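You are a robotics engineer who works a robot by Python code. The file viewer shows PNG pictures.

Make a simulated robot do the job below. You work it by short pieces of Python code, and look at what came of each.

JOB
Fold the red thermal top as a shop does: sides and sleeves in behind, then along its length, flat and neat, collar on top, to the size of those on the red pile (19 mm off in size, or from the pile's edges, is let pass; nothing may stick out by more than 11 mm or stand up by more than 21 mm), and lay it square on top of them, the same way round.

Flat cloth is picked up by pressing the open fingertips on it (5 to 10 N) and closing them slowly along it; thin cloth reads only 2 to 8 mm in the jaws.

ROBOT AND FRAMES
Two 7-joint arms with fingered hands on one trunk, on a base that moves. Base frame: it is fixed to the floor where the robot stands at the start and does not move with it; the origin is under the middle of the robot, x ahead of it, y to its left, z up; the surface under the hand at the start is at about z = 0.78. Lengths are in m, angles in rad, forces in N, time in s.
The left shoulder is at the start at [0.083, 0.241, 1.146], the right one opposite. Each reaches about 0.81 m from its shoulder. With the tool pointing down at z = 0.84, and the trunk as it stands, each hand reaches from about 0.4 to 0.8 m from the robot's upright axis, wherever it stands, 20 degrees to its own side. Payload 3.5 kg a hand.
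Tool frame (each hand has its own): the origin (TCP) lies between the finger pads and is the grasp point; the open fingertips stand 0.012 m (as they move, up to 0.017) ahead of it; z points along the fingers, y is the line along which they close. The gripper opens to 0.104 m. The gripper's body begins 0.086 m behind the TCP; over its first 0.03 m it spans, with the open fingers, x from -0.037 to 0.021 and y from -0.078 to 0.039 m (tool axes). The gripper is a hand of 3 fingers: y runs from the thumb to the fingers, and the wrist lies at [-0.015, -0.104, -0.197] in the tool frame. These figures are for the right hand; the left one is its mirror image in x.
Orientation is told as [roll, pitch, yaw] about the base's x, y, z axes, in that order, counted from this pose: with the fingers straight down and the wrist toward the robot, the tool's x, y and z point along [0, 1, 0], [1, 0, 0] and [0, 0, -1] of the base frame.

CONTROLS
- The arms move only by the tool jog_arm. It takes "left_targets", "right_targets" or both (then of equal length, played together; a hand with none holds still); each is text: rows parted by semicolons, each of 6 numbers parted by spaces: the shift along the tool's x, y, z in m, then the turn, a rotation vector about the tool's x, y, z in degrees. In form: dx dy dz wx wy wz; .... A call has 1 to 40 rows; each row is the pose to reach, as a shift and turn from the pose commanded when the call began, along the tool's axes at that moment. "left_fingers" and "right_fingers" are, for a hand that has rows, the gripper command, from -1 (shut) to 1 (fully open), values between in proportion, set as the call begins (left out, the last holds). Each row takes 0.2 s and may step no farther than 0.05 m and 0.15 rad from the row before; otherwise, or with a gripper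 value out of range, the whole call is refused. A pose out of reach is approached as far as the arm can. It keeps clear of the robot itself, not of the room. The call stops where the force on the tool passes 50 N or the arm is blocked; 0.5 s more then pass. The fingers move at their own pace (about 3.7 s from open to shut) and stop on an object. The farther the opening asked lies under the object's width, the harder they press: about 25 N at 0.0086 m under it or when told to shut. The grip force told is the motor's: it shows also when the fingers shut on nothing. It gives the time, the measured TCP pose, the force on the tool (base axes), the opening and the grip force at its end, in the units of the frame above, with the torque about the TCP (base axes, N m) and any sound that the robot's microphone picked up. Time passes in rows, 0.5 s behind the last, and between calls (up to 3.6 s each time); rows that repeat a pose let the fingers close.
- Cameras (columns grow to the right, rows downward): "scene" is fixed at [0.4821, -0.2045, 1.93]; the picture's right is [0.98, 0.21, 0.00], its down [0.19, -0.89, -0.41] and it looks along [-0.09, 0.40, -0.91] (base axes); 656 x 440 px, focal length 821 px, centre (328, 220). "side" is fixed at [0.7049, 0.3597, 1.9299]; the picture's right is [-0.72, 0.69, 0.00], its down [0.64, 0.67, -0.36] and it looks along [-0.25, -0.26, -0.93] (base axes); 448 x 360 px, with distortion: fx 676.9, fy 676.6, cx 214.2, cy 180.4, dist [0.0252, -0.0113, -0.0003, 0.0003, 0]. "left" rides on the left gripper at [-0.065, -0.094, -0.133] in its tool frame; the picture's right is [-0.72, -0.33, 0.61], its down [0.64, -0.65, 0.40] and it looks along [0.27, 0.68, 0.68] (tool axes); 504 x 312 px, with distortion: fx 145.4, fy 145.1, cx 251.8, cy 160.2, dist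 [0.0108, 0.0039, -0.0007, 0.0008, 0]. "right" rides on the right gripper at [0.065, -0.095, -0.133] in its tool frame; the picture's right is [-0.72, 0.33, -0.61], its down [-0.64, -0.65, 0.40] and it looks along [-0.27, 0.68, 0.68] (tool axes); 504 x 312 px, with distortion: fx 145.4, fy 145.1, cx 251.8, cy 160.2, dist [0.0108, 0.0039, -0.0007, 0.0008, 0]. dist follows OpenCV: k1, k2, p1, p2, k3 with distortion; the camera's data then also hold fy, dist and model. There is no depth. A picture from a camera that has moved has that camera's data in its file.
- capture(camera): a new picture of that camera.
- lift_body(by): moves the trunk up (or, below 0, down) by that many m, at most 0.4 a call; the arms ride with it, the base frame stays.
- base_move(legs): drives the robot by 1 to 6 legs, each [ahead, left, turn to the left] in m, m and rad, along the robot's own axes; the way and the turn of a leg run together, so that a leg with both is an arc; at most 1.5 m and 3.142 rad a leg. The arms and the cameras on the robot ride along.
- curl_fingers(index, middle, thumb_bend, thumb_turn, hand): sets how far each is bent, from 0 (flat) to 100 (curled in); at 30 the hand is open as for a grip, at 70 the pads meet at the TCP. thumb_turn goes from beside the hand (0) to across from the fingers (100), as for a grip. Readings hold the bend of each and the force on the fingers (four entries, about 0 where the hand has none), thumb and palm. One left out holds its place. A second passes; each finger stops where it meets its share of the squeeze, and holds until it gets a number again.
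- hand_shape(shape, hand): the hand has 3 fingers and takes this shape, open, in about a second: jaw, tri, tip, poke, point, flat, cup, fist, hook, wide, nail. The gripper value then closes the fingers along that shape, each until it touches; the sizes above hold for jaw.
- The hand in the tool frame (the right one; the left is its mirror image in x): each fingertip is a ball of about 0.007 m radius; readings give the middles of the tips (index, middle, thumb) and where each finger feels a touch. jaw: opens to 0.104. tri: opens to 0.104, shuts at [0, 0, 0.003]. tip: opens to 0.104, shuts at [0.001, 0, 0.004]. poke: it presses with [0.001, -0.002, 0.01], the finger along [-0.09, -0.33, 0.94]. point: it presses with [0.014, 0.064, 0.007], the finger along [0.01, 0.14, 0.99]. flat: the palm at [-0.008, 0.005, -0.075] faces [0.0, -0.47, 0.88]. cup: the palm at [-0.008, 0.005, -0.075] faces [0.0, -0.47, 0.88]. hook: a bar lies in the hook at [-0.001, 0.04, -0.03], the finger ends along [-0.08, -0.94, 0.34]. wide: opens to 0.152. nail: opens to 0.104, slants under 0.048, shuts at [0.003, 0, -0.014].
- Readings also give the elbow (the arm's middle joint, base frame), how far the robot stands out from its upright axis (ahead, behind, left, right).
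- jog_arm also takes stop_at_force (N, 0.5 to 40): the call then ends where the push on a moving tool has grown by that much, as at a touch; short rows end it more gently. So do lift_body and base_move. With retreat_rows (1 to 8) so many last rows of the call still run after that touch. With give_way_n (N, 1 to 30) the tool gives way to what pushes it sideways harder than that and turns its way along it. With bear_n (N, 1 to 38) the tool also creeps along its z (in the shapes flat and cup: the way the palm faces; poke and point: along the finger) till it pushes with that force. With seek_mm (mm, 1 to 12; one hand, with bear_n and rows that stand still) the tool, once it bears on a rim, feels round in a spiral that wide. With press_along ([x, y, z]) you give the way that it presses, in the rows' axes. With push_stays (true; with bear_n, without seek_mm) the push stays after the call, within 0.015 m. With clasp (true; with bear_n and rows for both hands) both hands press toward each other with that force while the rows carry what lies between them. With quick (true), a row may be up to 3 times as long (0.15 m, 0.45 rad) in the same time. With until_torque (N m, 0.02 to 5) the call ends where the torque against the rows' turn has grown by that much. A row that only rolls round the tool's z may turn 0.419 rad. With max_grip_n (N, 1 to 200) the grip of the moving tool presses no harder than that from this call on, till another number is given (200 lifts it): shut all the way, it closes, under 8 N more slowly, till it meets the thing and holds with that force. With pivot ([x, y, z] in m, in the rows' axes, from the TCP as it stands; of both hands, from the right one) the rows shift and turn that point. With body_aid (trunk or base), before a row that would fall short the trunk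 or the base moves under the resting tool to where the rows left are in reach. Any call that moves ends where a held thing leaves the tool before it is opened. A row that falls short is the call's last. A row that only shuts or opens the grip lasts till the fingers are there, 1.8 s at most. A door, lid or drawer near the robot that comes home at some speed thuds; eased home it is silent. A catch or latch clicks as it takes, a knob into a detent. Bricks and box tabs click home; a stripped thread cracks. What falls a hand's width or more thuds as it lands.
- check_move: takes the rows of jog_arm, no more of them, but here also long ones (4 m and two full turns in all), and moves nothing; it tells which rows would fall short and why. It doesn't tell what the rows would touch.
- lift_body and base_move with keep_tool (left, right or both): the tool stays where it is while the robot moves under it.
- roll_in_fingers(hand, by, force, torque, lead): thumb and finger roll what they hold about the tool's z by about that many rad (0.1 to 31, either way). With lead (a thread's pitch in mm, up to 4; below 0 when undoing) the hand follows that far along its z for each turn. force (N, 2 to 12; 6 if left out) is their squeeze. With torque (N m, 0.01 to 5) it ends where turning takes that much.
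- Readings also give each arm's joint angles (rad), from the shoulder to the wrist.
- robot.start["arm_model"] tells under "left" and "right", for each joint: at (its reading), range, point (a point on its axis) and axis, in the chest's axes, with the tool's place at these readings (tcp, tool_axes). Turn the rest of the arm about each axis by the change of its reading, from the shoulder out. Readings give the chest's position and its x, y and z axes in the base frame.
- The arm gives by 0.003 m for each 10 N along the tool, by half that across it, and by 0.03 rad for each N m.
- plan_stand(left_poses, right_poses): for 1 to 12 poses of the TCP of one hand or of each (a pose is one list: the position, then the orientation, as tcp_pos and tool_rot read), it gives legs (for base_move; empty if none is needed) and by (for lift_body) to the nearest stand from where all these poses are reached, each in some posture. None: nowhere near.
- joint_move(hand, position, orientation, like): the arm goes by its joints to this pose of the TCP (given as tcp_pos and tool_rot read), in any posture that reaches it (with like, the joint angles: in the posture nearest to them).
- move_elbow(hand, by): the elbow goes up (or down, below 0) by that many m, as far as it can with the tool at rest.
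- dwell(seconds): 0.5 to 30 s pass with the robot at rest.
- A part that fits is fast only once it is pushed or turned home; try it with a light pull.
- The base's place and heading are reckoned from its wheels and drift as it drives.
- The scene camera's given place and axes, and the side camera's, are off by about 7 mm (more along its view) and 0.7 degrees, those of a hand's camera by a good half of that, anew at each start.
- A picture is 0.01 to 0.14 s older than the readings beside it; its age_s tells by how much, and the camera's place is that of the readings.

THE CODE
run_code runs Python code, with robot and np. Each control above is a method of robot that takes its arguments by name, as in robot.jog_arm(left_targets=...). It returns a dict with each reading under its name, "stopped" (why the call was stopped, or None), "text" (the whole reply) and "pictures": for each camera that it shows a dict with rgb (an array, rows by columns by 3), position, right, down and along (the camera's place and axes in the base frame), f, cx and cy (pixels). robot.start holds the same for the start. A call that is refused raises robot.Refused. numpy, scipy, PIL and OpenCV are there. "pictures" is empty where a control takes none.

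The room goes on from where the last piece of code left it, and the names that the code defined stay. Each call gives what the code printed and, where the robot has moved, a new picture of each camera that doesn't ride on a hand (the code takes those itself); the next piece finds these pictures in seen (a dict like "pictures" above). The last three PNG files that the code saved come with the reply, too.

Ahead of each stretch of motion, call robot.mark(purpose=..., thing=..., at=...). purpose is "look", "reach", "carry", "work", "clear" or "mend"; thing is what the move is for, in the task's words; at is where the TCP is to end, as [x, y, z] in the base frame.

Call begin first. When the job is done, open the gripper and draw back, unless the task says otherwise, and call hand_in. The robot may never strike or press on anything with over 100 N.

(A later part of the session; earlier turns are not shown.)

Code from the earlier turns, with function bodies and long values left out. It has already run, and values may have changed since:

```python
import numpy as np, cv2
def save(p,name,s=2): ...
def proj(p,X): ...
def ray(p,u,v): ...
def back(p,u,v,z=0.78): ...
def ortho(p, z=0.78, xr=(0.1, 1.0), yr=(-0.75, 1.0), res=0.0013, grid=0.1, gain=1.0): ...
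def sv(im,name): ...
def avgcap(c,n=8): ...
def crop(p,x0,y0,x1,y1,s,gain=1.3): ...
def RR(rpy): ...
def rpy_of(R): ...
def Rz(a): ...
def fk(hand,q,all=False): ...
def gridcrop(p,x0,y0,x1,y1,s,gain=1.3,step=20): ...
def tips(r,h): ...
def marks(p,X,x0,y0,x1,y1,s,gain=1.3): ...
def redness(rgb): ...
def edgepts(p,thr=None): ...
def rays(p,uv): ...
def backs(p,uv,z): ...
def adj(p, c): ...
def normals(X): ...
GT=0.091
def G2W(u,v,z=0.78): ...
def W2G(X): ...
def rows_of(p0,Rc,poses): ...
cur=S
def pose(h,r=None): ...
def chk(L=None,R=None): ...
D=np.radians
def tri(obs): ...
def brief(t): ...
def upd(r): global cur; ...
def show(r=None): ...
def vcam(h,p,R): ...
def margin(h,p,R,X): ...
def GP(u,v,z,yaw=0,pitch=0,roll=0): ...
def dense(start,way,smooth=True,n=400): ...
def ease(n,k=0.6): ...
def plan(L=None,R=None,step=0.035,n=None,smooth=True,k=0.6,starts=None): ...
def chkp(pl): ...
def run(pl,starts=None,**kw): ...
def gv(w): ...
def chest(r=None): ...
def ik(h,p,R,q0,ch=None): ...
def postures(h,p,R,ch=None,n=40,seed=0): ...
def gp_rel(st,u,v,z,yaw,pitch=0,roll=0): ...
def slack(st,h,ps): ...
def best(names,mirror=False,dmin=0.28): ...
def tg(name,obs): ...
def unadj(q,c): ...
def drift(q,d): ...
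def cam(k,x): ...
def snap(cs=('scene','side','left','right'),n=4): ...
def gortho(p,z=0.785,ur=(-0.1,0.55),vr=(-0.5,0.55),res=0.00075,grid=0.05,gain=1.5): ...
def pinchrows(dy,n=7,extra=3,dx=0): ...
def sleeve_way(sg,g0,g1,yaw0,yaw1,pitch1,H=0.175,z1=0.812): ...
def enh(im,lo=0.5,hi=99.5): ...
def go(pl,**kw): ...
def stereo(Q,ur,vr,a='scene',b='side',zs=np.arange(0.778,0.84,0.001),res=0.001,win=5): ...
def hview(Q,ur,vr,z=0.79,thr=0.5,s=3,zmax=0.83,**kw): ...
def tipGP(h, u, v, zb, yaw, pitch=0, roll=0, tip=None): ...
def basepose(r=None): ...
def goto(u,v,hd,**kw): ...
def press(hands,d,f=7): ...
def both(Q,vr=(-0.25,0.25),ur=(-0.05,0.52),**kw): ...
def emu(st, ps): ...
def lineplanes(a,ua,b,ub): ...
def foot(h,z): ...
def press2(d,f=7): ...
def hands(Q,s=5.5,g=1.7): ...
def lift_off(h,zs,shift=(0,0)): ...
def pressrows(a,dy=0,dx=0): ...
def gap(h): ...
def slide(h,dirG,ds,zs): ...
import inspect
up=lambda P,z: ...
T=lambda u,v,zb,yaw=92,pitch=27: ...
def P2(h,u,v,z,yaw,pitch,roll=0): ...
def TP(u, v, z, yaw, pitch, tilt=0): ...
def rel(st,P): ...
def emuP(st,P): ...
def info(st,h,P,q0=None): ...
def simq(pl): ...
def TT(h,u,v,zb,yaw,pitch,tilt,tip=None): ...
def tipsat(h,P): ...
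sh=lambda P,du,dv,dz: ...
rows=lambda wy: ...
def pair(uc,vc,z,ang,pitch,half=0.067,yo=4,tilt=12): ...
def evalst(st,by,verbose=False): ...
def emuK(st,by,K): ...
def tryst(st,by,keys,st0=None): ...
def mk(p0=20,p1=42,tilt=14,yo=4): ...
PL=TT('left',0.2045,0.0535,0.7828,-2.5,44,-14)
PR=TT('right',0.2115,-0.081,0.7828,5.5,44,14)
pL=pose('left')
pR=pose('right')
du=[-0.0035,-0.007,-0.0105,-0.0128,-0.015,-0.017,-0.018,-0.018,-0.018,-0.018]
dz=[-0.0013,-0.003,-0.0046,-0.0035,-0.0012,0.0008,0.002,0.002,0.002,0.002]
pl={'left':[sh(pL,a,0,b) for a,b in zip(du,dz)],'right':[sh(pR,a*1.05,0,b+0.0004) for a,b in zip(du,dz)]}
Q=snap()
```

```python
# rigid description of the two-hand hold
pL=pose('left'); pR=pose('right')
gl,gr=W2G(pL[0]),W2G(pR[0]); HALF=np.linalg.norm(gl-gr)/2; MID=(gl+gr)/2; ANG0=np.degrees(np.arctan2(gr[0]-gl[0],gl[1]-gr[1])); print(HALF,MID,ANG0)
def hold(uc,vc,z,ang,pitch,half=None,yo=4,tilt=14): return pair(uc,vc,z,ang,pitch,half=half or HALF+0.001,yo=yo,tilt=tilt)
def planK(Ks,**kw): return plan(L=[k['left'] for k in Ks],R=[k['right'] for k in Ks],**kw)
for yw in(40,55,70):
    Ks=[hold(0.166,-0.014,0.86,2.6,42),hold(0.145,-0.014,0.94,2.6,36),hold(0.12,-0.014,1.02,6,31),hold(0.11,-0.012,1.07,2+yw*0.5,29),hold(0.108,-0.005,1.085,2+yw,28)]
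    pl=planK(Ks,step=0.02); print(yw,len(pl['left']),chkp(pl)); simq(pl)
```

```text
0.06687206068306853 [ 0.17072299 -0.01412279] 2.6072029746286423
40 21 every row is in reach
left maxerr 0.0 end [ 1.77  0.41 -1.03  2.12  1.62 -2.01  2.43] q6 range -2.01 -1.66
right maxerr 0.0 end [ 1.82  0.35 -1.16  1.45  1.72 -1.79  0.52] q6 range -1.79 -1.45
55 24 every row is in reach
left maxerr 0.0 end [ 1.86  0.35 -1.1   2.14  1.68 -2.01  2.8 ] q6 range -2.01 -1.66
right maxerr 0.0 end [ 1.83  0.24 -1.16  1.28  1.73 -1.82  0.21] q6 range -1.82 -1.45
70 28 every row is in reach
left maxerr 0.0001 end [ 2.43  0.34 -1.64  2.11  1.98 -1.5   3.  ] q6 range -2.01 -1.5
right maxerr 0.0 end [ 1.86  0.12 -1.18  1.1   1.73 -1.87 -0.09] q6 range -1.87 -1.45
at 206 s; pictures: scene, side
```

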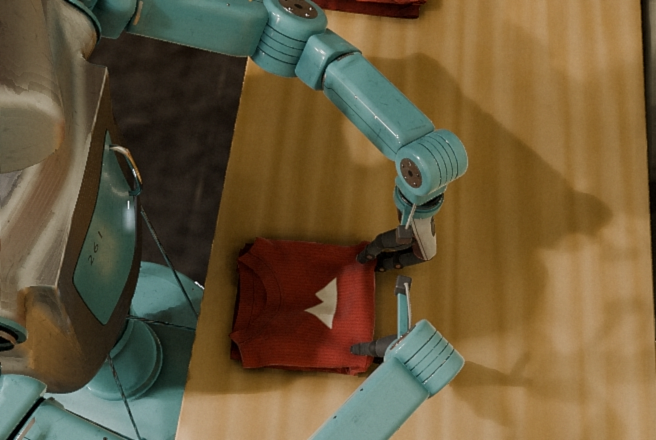

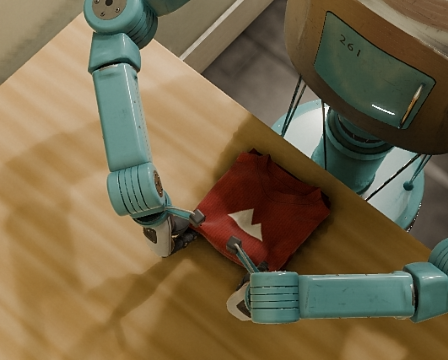

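```python
Ks=[hold(0.166,-0.014,0.86,2.6,41),hold(0.147,-0.014,0.94,2.6,34),hold(0.128,-0.014,1.02,5,28),hold(0.122,-0.011,1.068,20,25),hold(0.120,-0.005,1.083,41,24)]
pl=planK(Ks,step=0.016); print(len(pl['left']))
robot.mark(purpose='carry',thing='folded red thermal top',at=[float(x) for x in G2W(0.18,0.70,0.865)])
r=go(pl)
print(cur['left_joint angles'],cur['right_joint angles'],gap('left'),gap('right'))
Q=snap()
sv(np.hstack([gridcrop(Q['left'],170,40,420,312,3,2.0),gridcrop(Q['right'],84,40,334,312,3,2.0)]),'a.png')
sv(np.hstack([gridcrop(Q['scene'],230,130,470,400,3,1.8),gridcrop(Q['side'],120,80,360,350,3,1.8)]),'b.png')
```

```text
25
t 211.4 stopped None base [-0.0201, 0.1155, 0.118] chest [0.0432, 0.1213, 1.15]
  left [0.3661 0.2066 1.0829] G [0.0757 0.0469] rot [-14.1  24.4  42.2] F [0.7, -1.0, -0.5] w 0.0 gf 25.1 ff [0.0, 0.0, 0.1, 0.1, 0.0, 0.0]
  right [0.4641 0.1122 1.0826] G [ 0.1647 -0.056 ] rot [13.9 24.4 50.2] F [0.0, 1.3, -2.3] w 0.0 gf 25.4 ff [0.0, 0.0, 0.0, 0.1, 0.0, 0.1]
[2.04, 0.492, -1.325, 2.101, 1.684, -1.756, 2.365] [1.813, 0.386, -1.154, 1.473, 1.693, -1.73, 0.508] [0.0195 0.0212] [0.0212 0.0219]
at 212 s; pictures: scene, side, a.png, b.png
```

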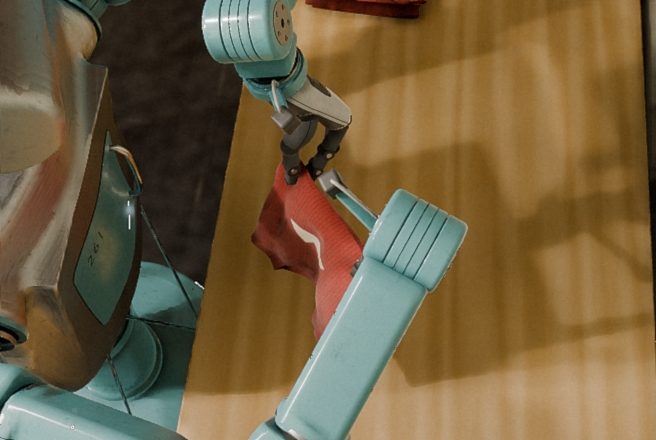

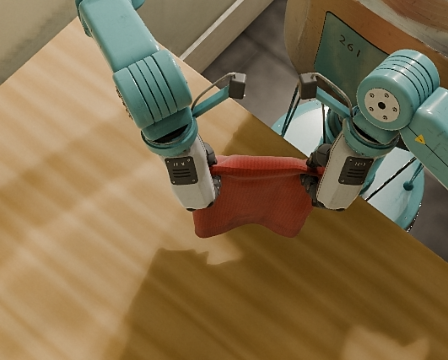

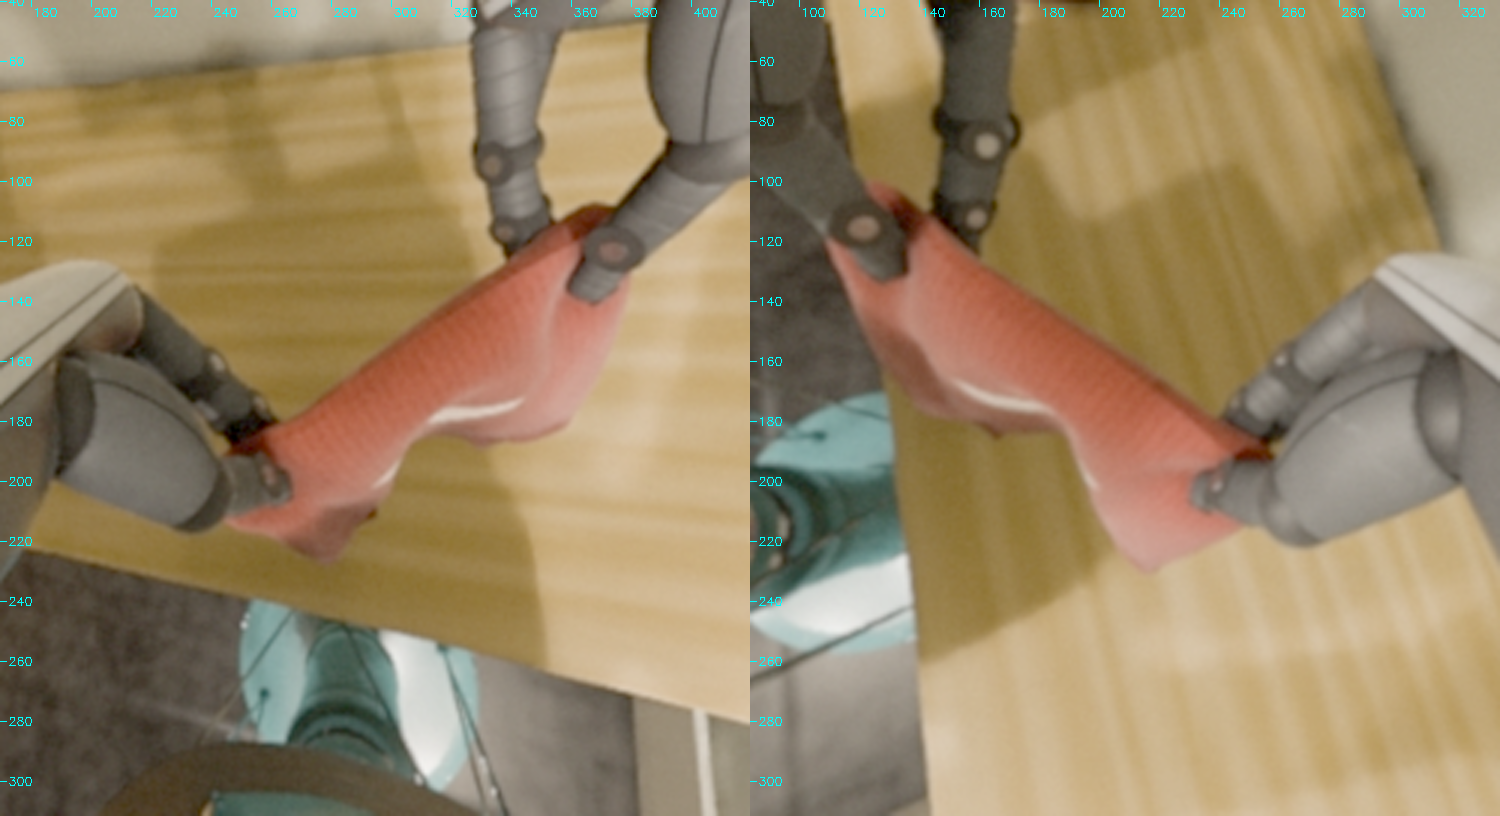

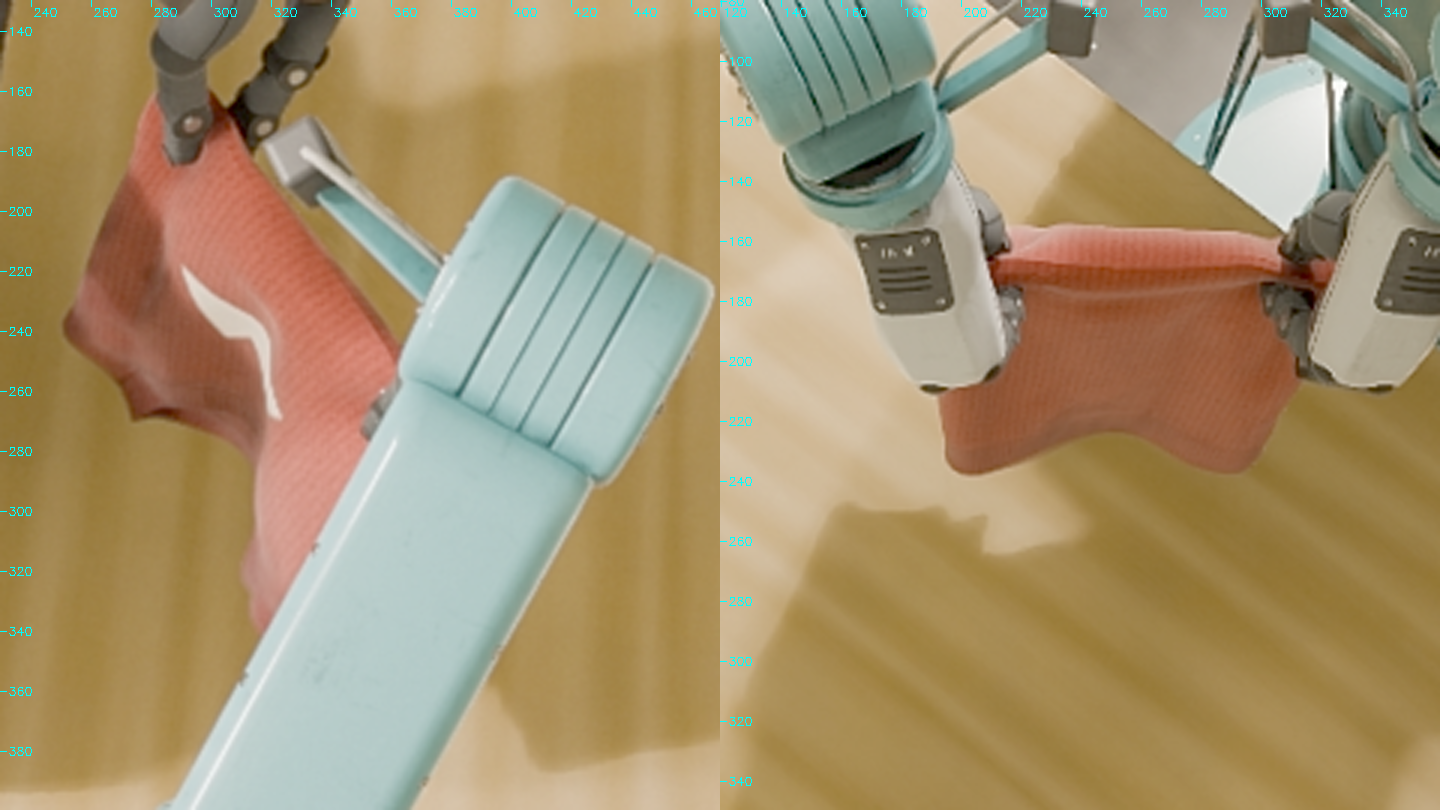

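```python
def rel2hold(X):
    gl,gr=W2G(pose('left')[0]),W2G(pose('right')[0]); m=(gl+gr)/2; n=(gl-gr)/np.linalg.norm(gl-gr); f=np.array([n[1],-n[0]])
    g=W2G(X)-m; return np.round([g@f,g@n,X[2]-pose('left')[0][2]],3)
for px in((200,237),(293,237),(247,223)):
    print('hem',px,[rel2hold(back(Q['side'],*px,z)) for z in(0.85,0.865,0.88)])
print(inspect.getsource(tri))
print('collar tip L',rel2hold(np.array(tri([(Q['scene'],274.5,269.5),(Q['left'],295,211),(Q['right'],166,185)])[0])) if True else '')
```

```text
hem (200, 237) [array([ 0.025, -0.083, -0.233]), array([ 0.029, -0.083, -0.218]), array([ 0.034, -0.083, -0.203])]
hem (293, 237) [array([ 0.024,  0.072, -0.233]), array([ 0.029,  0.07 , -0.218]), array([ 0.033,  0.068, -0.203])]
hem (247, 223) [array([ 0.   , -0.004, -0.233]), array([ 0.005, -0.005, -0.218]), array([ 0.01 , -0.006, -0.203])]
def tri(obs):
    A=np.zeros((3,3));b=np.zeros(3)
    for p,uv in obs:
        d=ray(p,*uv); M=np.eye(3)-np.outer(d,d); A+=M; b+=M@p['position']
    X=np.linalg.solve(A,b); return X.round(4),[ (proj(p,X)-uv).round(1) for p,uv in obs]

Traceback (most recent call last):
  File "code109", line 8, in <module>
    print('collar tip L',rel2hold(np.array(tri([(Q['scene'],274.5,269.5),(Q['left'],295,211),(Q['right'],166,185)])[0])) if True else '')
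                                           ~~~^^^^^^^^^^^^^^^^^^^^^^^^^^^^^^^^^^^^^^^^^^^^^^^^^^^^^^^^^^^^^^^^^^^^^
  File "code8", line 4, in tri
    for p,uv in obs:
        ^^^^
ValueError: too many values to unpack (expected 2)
at 212 s; pictures: none, as the robot has not moved
```

```python
X,e=tri([(Q['scene'],(274.5,269.5)),(Q['left'],(295,211)),(Q['right'],(166,185))]); print('collar tip L',rel2hold(X),e)
X,e=tri([(Q['scene'],(251.5,238)),(Q['left'],(277,227))]); print('shoulder L',rel2hold(X),e)
stA=(-0.29,0.34,19)
b=basepose(); s0=(*W2G(b[:2]),np.degrees(b[2]-GT))
m=(pose('left')[0]+pose('right')[0])/2; relm=Rz(-b[2])@(m-[b[0],b[1],0]); print('rel',relm)
gA=np.array(stA[:2])+(Rz(D(stA[2]))@relm)[:2]; angA=41-s0[2]+stA[2]; print('arrive',gA,angA)
for stB in((-0.29,0.35,52),(-0.29,0.34,56),(-0.29,0.33,60)):
    seq=[emuK((stA[0],stA[1]+(stB[1]-stA[1])*s,stA[2]+(stB[2]-stA[2])*s),0,hold(gA[0],gA[1],1.083,angA,24)) for s in(0.33,0.66,1)]
    seq+=[emuK(stB,0,K) for K in(hold(0.113,0.485,1.07,90,24),hold(0.113,0.55,1.03,90,28),hold(0.113,0.63,0.96,90,36),hold(0.113,0.715,0.868,90,43))]
    print(stB,brief(chk(L=[s['left'] for s in seq],R=[s['right'] for s in seq])))
```

```text
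collar tip L [-0.061  0.049 -0.172] [array([-0.8, -0.5]), array([-0.1, -0.3]), array([0.4, 0.3])]
shoulder L [-0.066  0.097 -0.153] [array([-1.1, -0.4]), array([ 0.2, -0.7])]
rel [ 0.43738949 -0.00804459  1.08275   ]
arrive [0.12617895 0.47479378] 58.13153829855505
(-0.29, 0.35, 52) every row is in reach
(-0.29, 0.34, 56) every row is in reach
(-0.29, 0.33, 60) every row is in reach
at 212 s; pictures: scene, side
```

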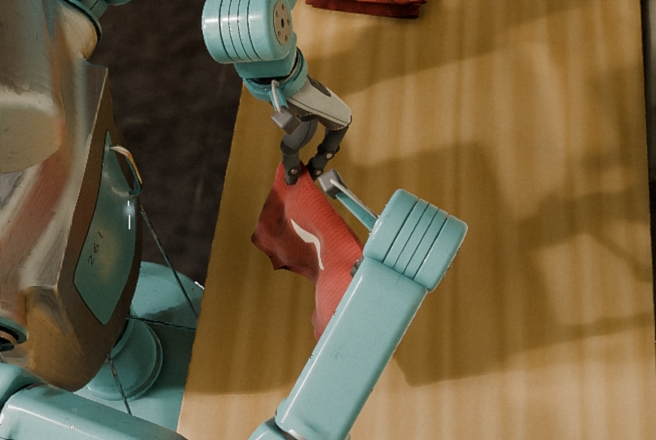

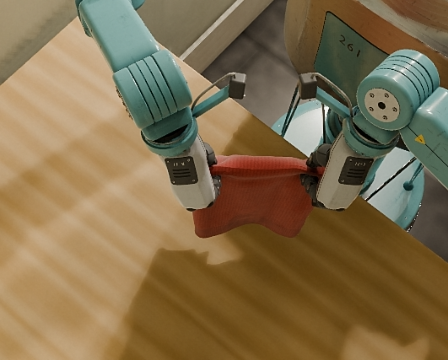

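```python
print(cur['stands out'],W2G(np.array(cur['left_elbow'])),cur['left_elbow'][2])
r=goto(-0.29,0.335,19)
print(cur['stands out'],W2G(np.array(cur['left_elbow'])),gap('left'),gap('right'))
Q=snap(n=8)
sv(np.hstack([gridcrop(Q['left'],100,0,420,312,2.4,1.8),gridcrop(Q['right'],84,0,404,312,2.4,1.8)]),'a.png')
sv(np.hstack([gortho(Q[c],0.825,(-0.1,0.32),(0.42,0.95),0.0007,0.05,1.8) for c in('left','right')]),'b.png')
```

```text
[0.56, 0.24, 0.42, 0.4] [0.01967772 0.35869595] 1.234
t 214.9 stopped None base [-0.0229, 0.4582, 0.431] chest [0.0335, 0.4836, 1.15]
  left [0.3165 0.6611 1.0828] G [0.0676 0.504 ] rot [-14.1  24.4  59.4] F [1.0, -0.7, -0.5] w 0.0 gf 24.8 ff [0.0, 0.0, 0.0, 0.0, 0.1, 0.0]
  right [0.4381 0.6001 1.0822] G [0.1831 0.4322] rot [14.  24.2 67.4] F [-0.3, 1.4, -2.1] w 0.0 gf 25.1 ff [0.1, 0.1, 0.0, 0.1, 0.1, 0.0]
base G [-0.291  0.332] 19.2
[0.56, 0.24, 0.42, 0.4] [-0.07904252  0.78442863] [0.0205 0.0216] [0.0212 0.0219]
at 218 s; pictures: scene, side, a.png, b.png
```

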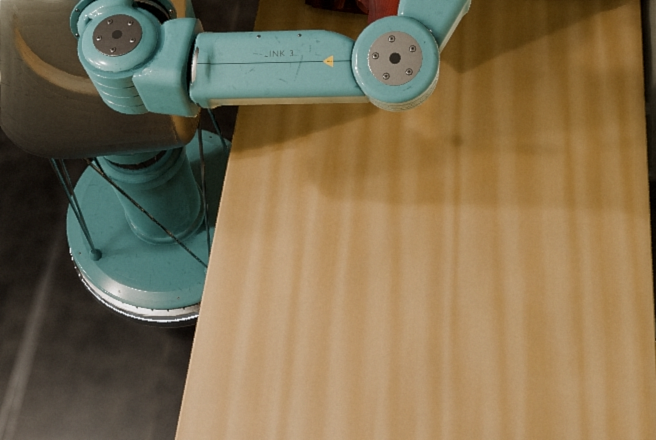

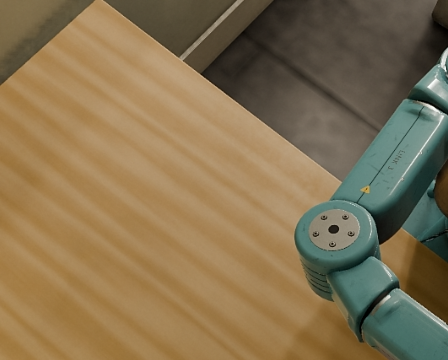

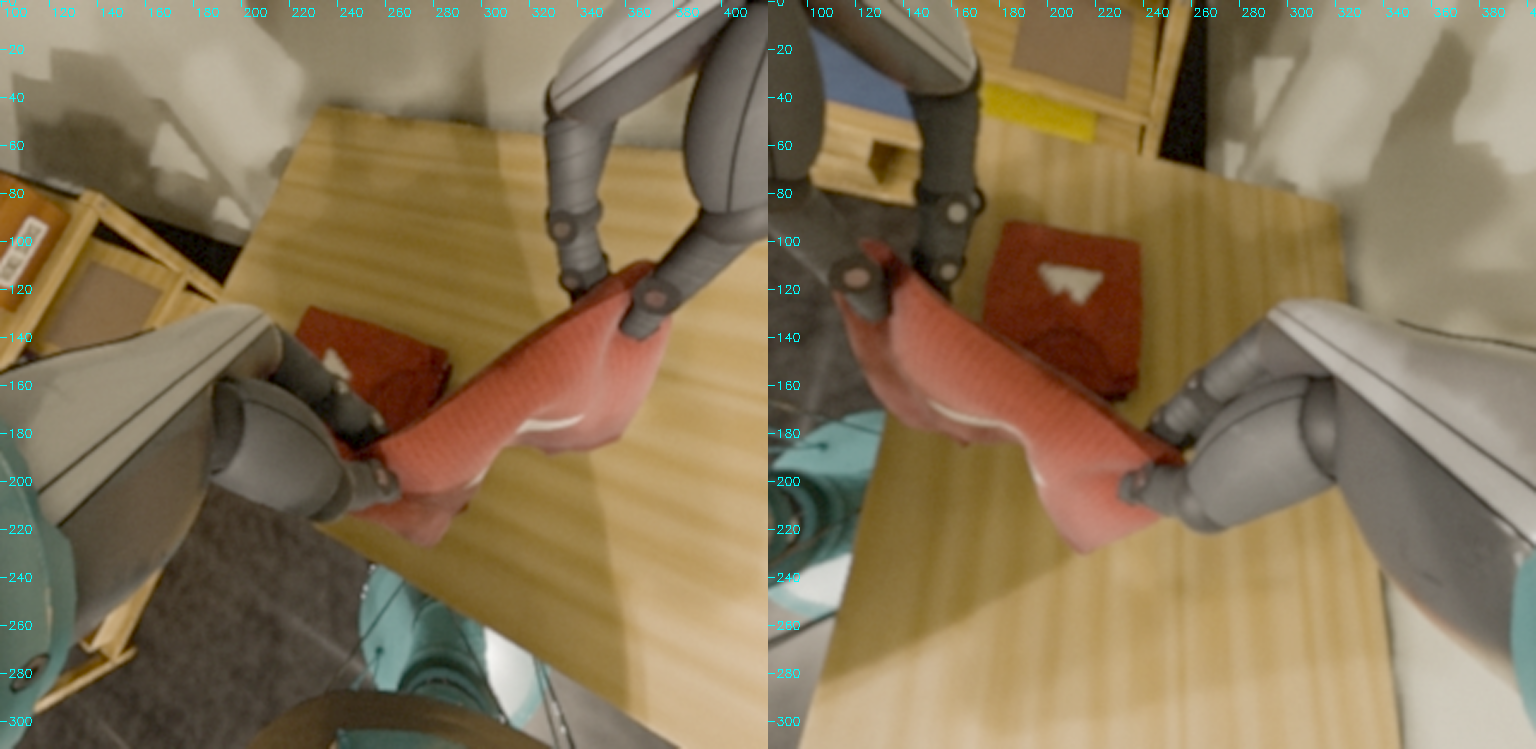

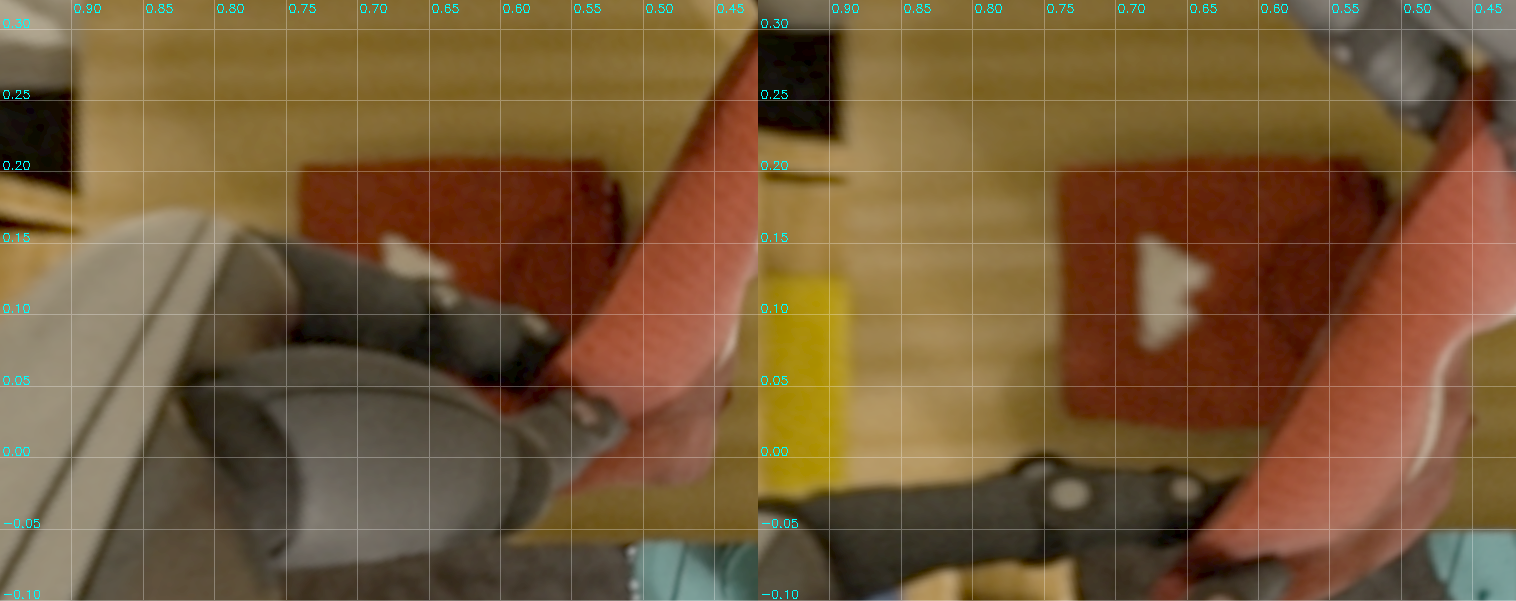

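```python
QP=snap(('left','right','scene'),n=24)
sv(np.hstack([gridcrop(QP['left'],210,115,300,195,8,3.2),gridcrop(QP['right'],160,85,250,175,8,3.2)[:640]]),'a.png')
sv(np.hstack([gortho(QP[c],0.825,(-0.01,0.24),(0.48,0.78),0.0004,0.02,3.0) for c in('left','right')]),'b.png')
sv(np.hstack([gortho(QP[c],0.78,(-0.12,0.65),(0.0,1.05),0.0014,0.05,1.6) for c in('left','right')]),'c.png')
print([ (W2G(QP[c]['position']).round(3),QP[c]['position'][2].round(3)) for c in('left','right')])
```

```text
[(array([0.077, 0.464]), np.float64(1.258)), (array([0.145, 0.424]), np.float64(1.251))]
at 218 s; pictures: a.png, b.png, c.png
```

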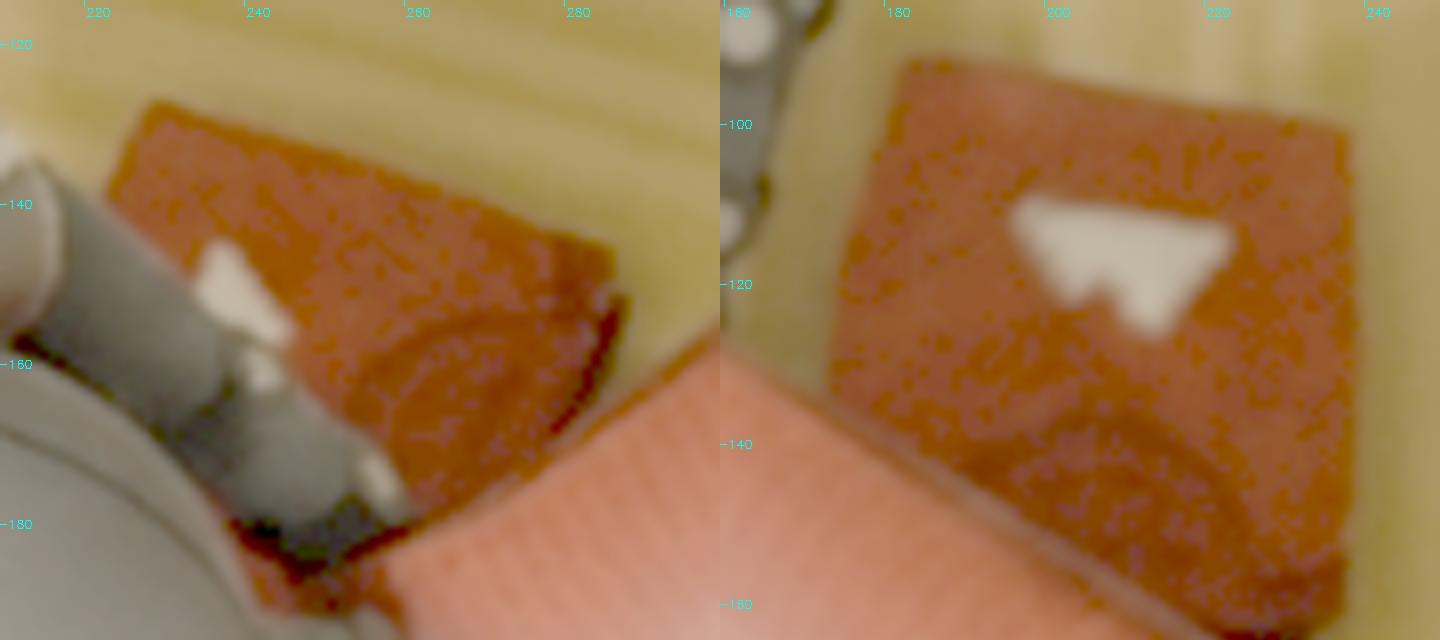

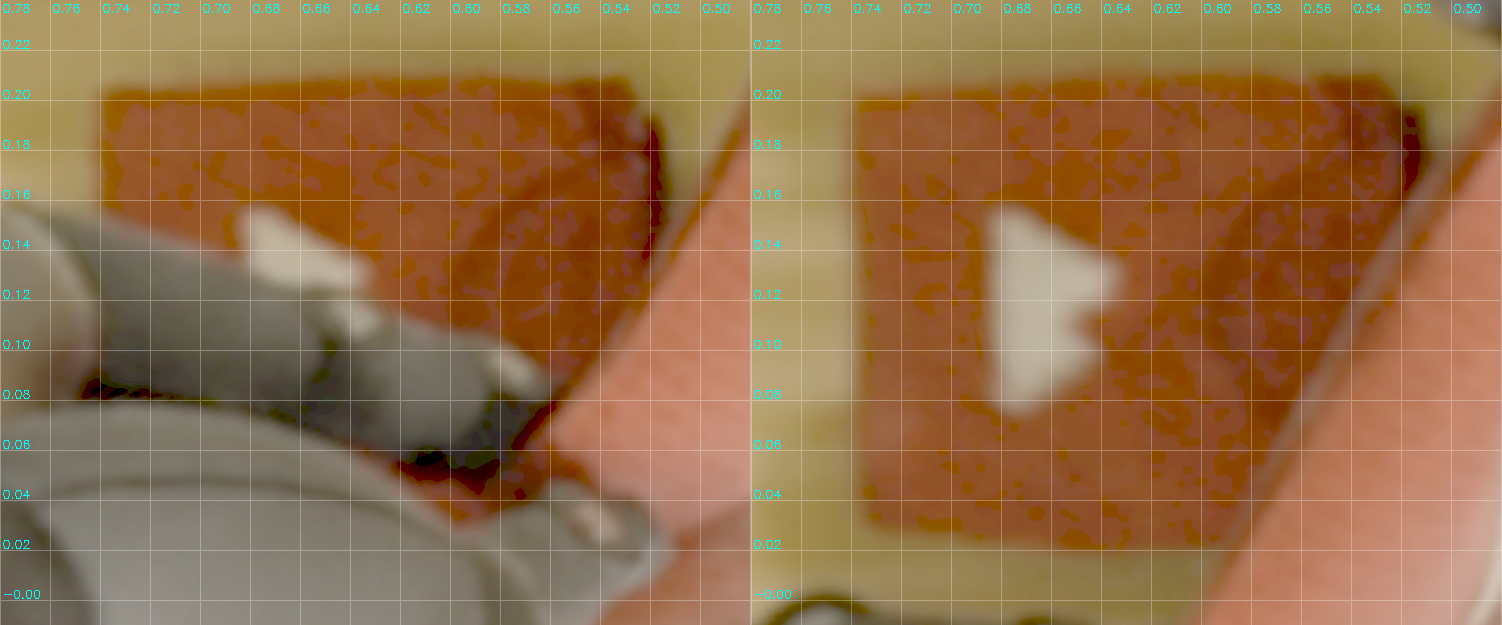

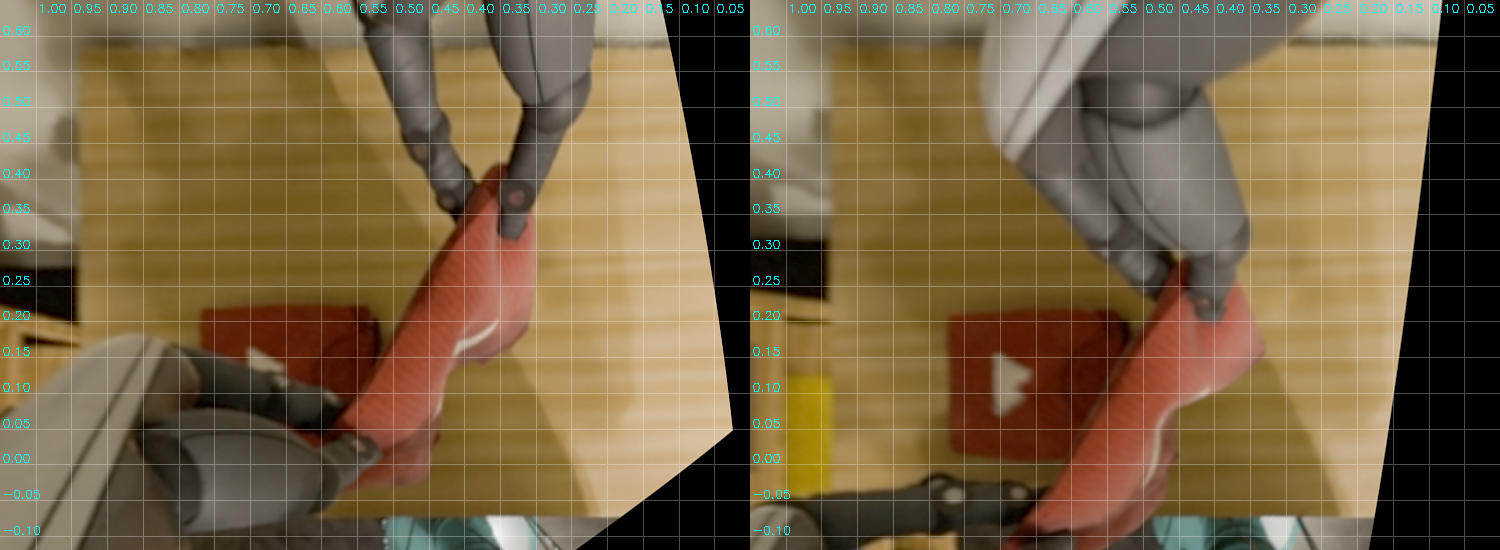

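```python
r=goto(-0.29,0.342,56,keep_tool='both')
print(cur['stands out'],W2G(np.array(cur['left_elbow'])),gap('left'),gap('right'),cur['left_joint angles'],cur['right_joint angles'])
QP2=snap(('left','right','scene'),n=16)
sv(np.hstack([gortho(QP2[c],0.825,(-0.1,0.26),(0.42,0.80),0.0005,0.02,2.2) for c in('left','right')]),'b.png')
sv(gridcrop(QP2['scene'],260,0,480,70,6,2.0),'a.png')
```

```text
t 224.0 stopped None base [-0.0243, 0.4645, 1.077] chest [0.0048, 0.523, 1.1504]
  left [0.313  0.6655 1.0824] G [0.0645 0.5087] rot [-14.1  24.5  60.6] F [0.4, -0.2, -1.1] w 0.0 gf 25.0 ff [0.0, 0.0, 0.1, 0.0, 0.1, 0.1]
  right [0.4355 0.6067 1.0819] G [0.1811 0.4391] rot [13.8 24.3 68.3] F [-2.0, 1.9, -2.3] w 0.0 gf 24.7 ff [0.0, 0.1, 0.1, 0.0, 0.0, 0.0]
base G [-0.29   0.342] 56.9
[0.42, 0.24, 0.31, 0.61] [-0.20781144  0.70480097] [0.0205 0.0216] [0.0212 0.0219] [2.056, -0.283, -1.332, 1.443, 1.587, -1.595, 1.861] [1.669, 1.517, -0.925, 2.136, 1.927, -1.742, 0.724]
at 225 s; pictures: scene, side, b.png, a.png
```

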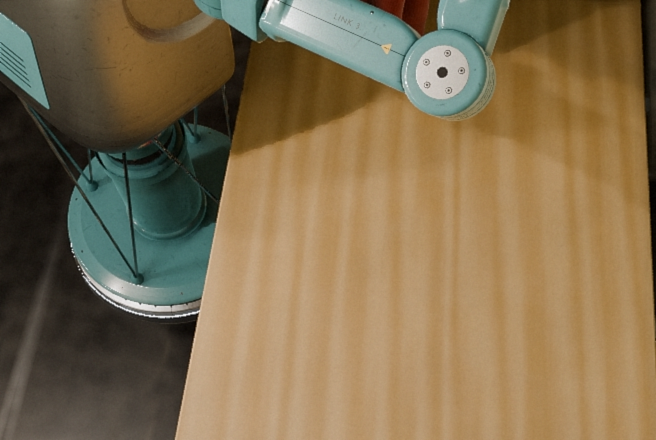

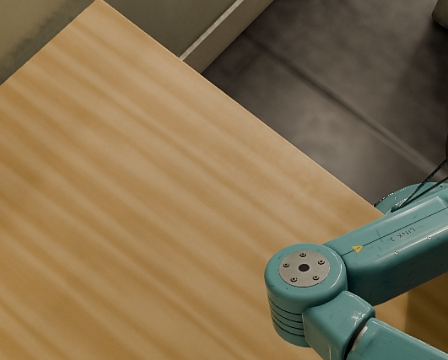

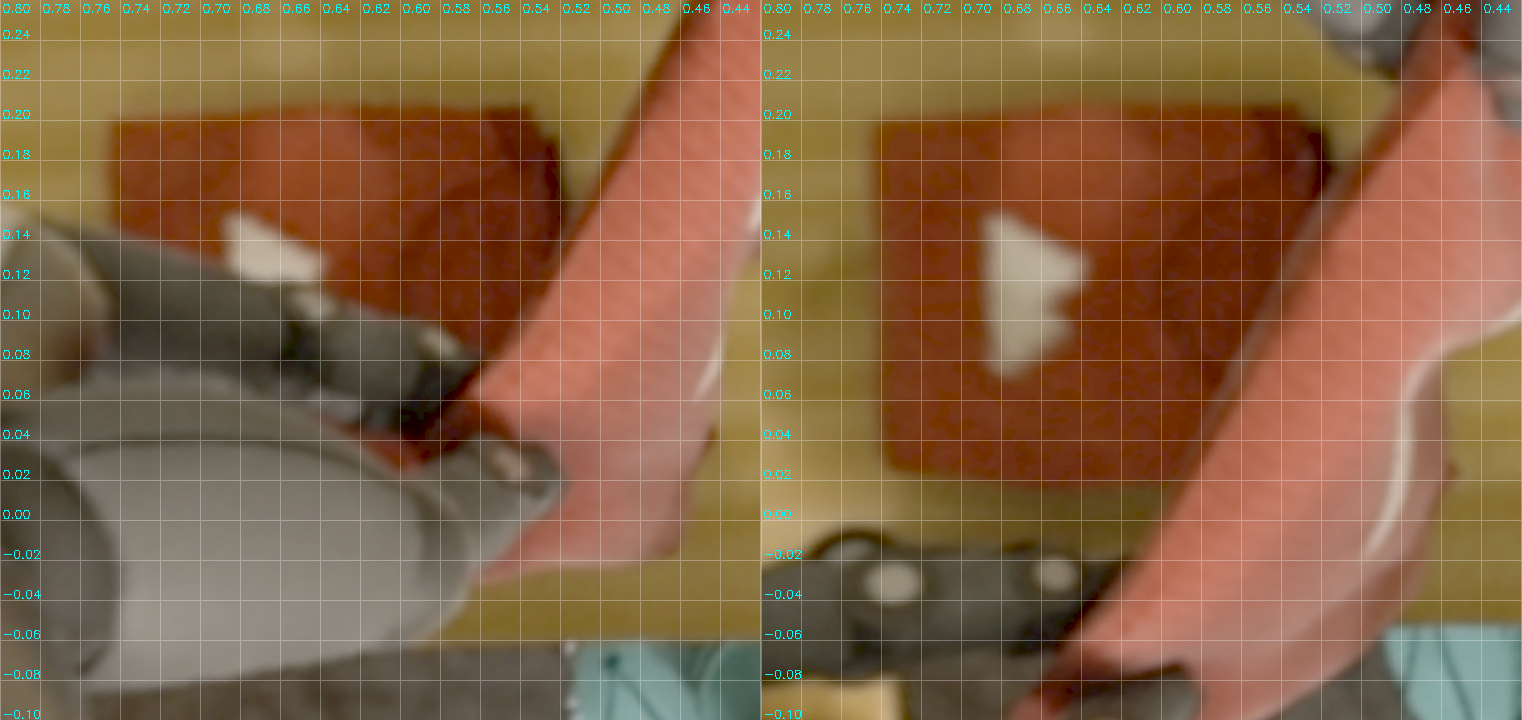

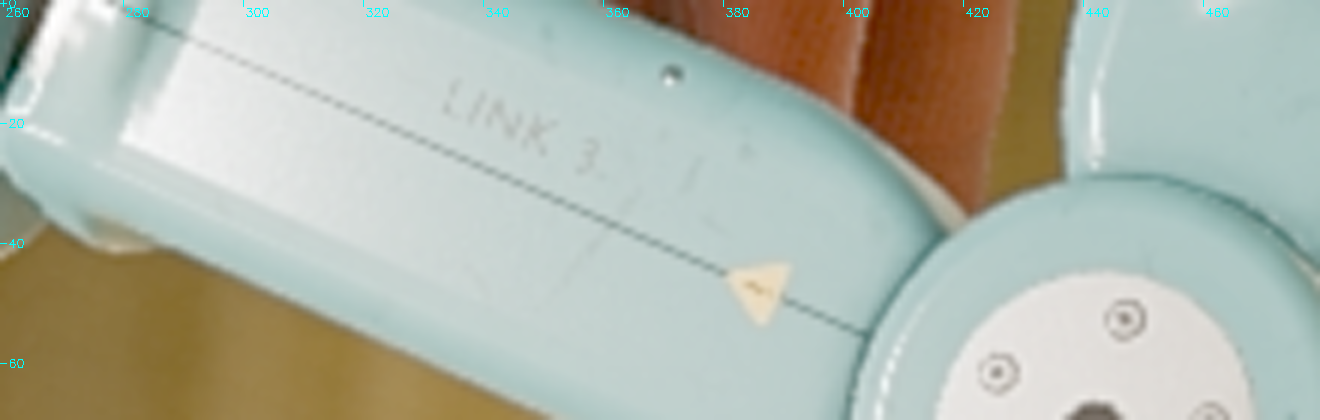

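```python
Ks=[hold(0.118,0.477,1.080,78,24),hold(0.114,0.481,1.070,90.5,24),hold(0.114,0.491,1.046,91.6,24.5),hold(0.1135,0.535,1.021,91.6,27),hold(0.113,0.597,0.981,91.6,31)]
pl=planK(Ks,step=0.012); print(len(pl['left']))
print(np.round([np.r_[(W2G(a[0])+W2G(b[0]))/2,a[0][2]] for a,b in zip(pl['left'],pl['right'])],3)[:,1:].T)
rest=planK([hold(0.112,0.657,0.925,91.6,37),hold(0.111,0.705,0.882,91.6,42),hold(0.111,0.722,0.864,91.6,44)],starts={h:pl[h][-1] for h in pl},n=8)
print(chkp({h:pl[h]+rest[h] for h in pl}))
```

```text
27
[[0.474 0.474 0.474 0.474 0.475 0.475 0.475 0.476 0.477 0.477 0.478 0.478
  0.479 0.481 0.487 0.495 0.507 0.521 0.534 0.545 0.555 0.565 0.573 0.581
  0.587 0.593 0.597]
 [1.082 1.082 1.082 1.082 1.082 1.082 1.081 1.081 1.08  1.08  1.079 1.077
  1.074 1.069 1.054 1.042 1.034 1.028 1.022 1.015 1.008 1.002 0.997 0.992
  0.988 0.984 0.981]]
every row is in reach
at 225 s; pictures: scene, side
```

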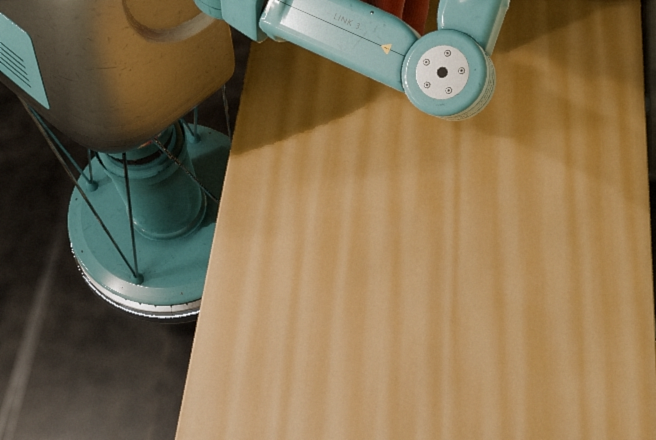

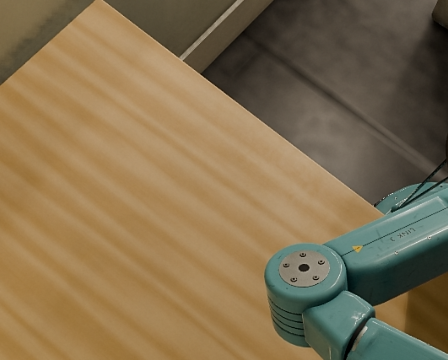

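```python
robot.mark(purpose='carry',thing='folded red thermal top',at=[float(x) for x in G2W(0.178,0.724,0.864)])
r=go(pl)
print(cur['stands out'],W2G(np.array(cur['left_elbow'])),gap('left'),gap('right'),cur['left_joint angles'],cur['right_joint angles'])
Q=snap(('left','right','scene'),n=8)
sv(np.hstack([gortho(Q[c],0.83,(-0.04,0.26),(0.44,0.80),0.0005,0.02,2.2) for c in('left','right')]),'b.png')
sv(gridcrop(Q['scene'],260,0,480,70,6,2.0),'a.png')
sv(np.hstack([gridcrop(Q['left'],200,70,420,290,3.4,2.0),gridcrop(Q['right'],84,70,304,290,3.4,2.0)]),'c.png')
```

```text
t 230.8 stopped None base [-0.0243, 0.4645, 1.077] chest [0.0048, 0.5227, 1.1509]
  left [0.2862 0.7501 0.9811] G [0.0455 0.5954] rot [-14.   31.   92.6] F [1.5, -0.5, -0.2] w 0.0 gf 24.7 ff [0.0, 0.0, 0.1, 0.1, 0.0, 0.0]
  right [0.4204 0.766  0.9811] G [0.1806 0.5991] rot [ 14.2  31.  101.1] F [-0.6, 0.8, -1.3] w 0.0 gf 24.8 ff [0.0, 0.0, 0.0, 0.0, 0.0, 0.1]
[0.57, 0.24, 0.3, 0.53] [-0.24663129  0.76357187] [0.0205 0.0216] [0.0212 0.0224] [1.946, -0.058, -1.6, 1.646, 1.552, -1.435, 2.384] [1.548, 0.859, -1.122, 1.621, 1.646, -1.742, 0.222]
at 233 s; pictures: scene, side, b.png, a.png, c.png
```

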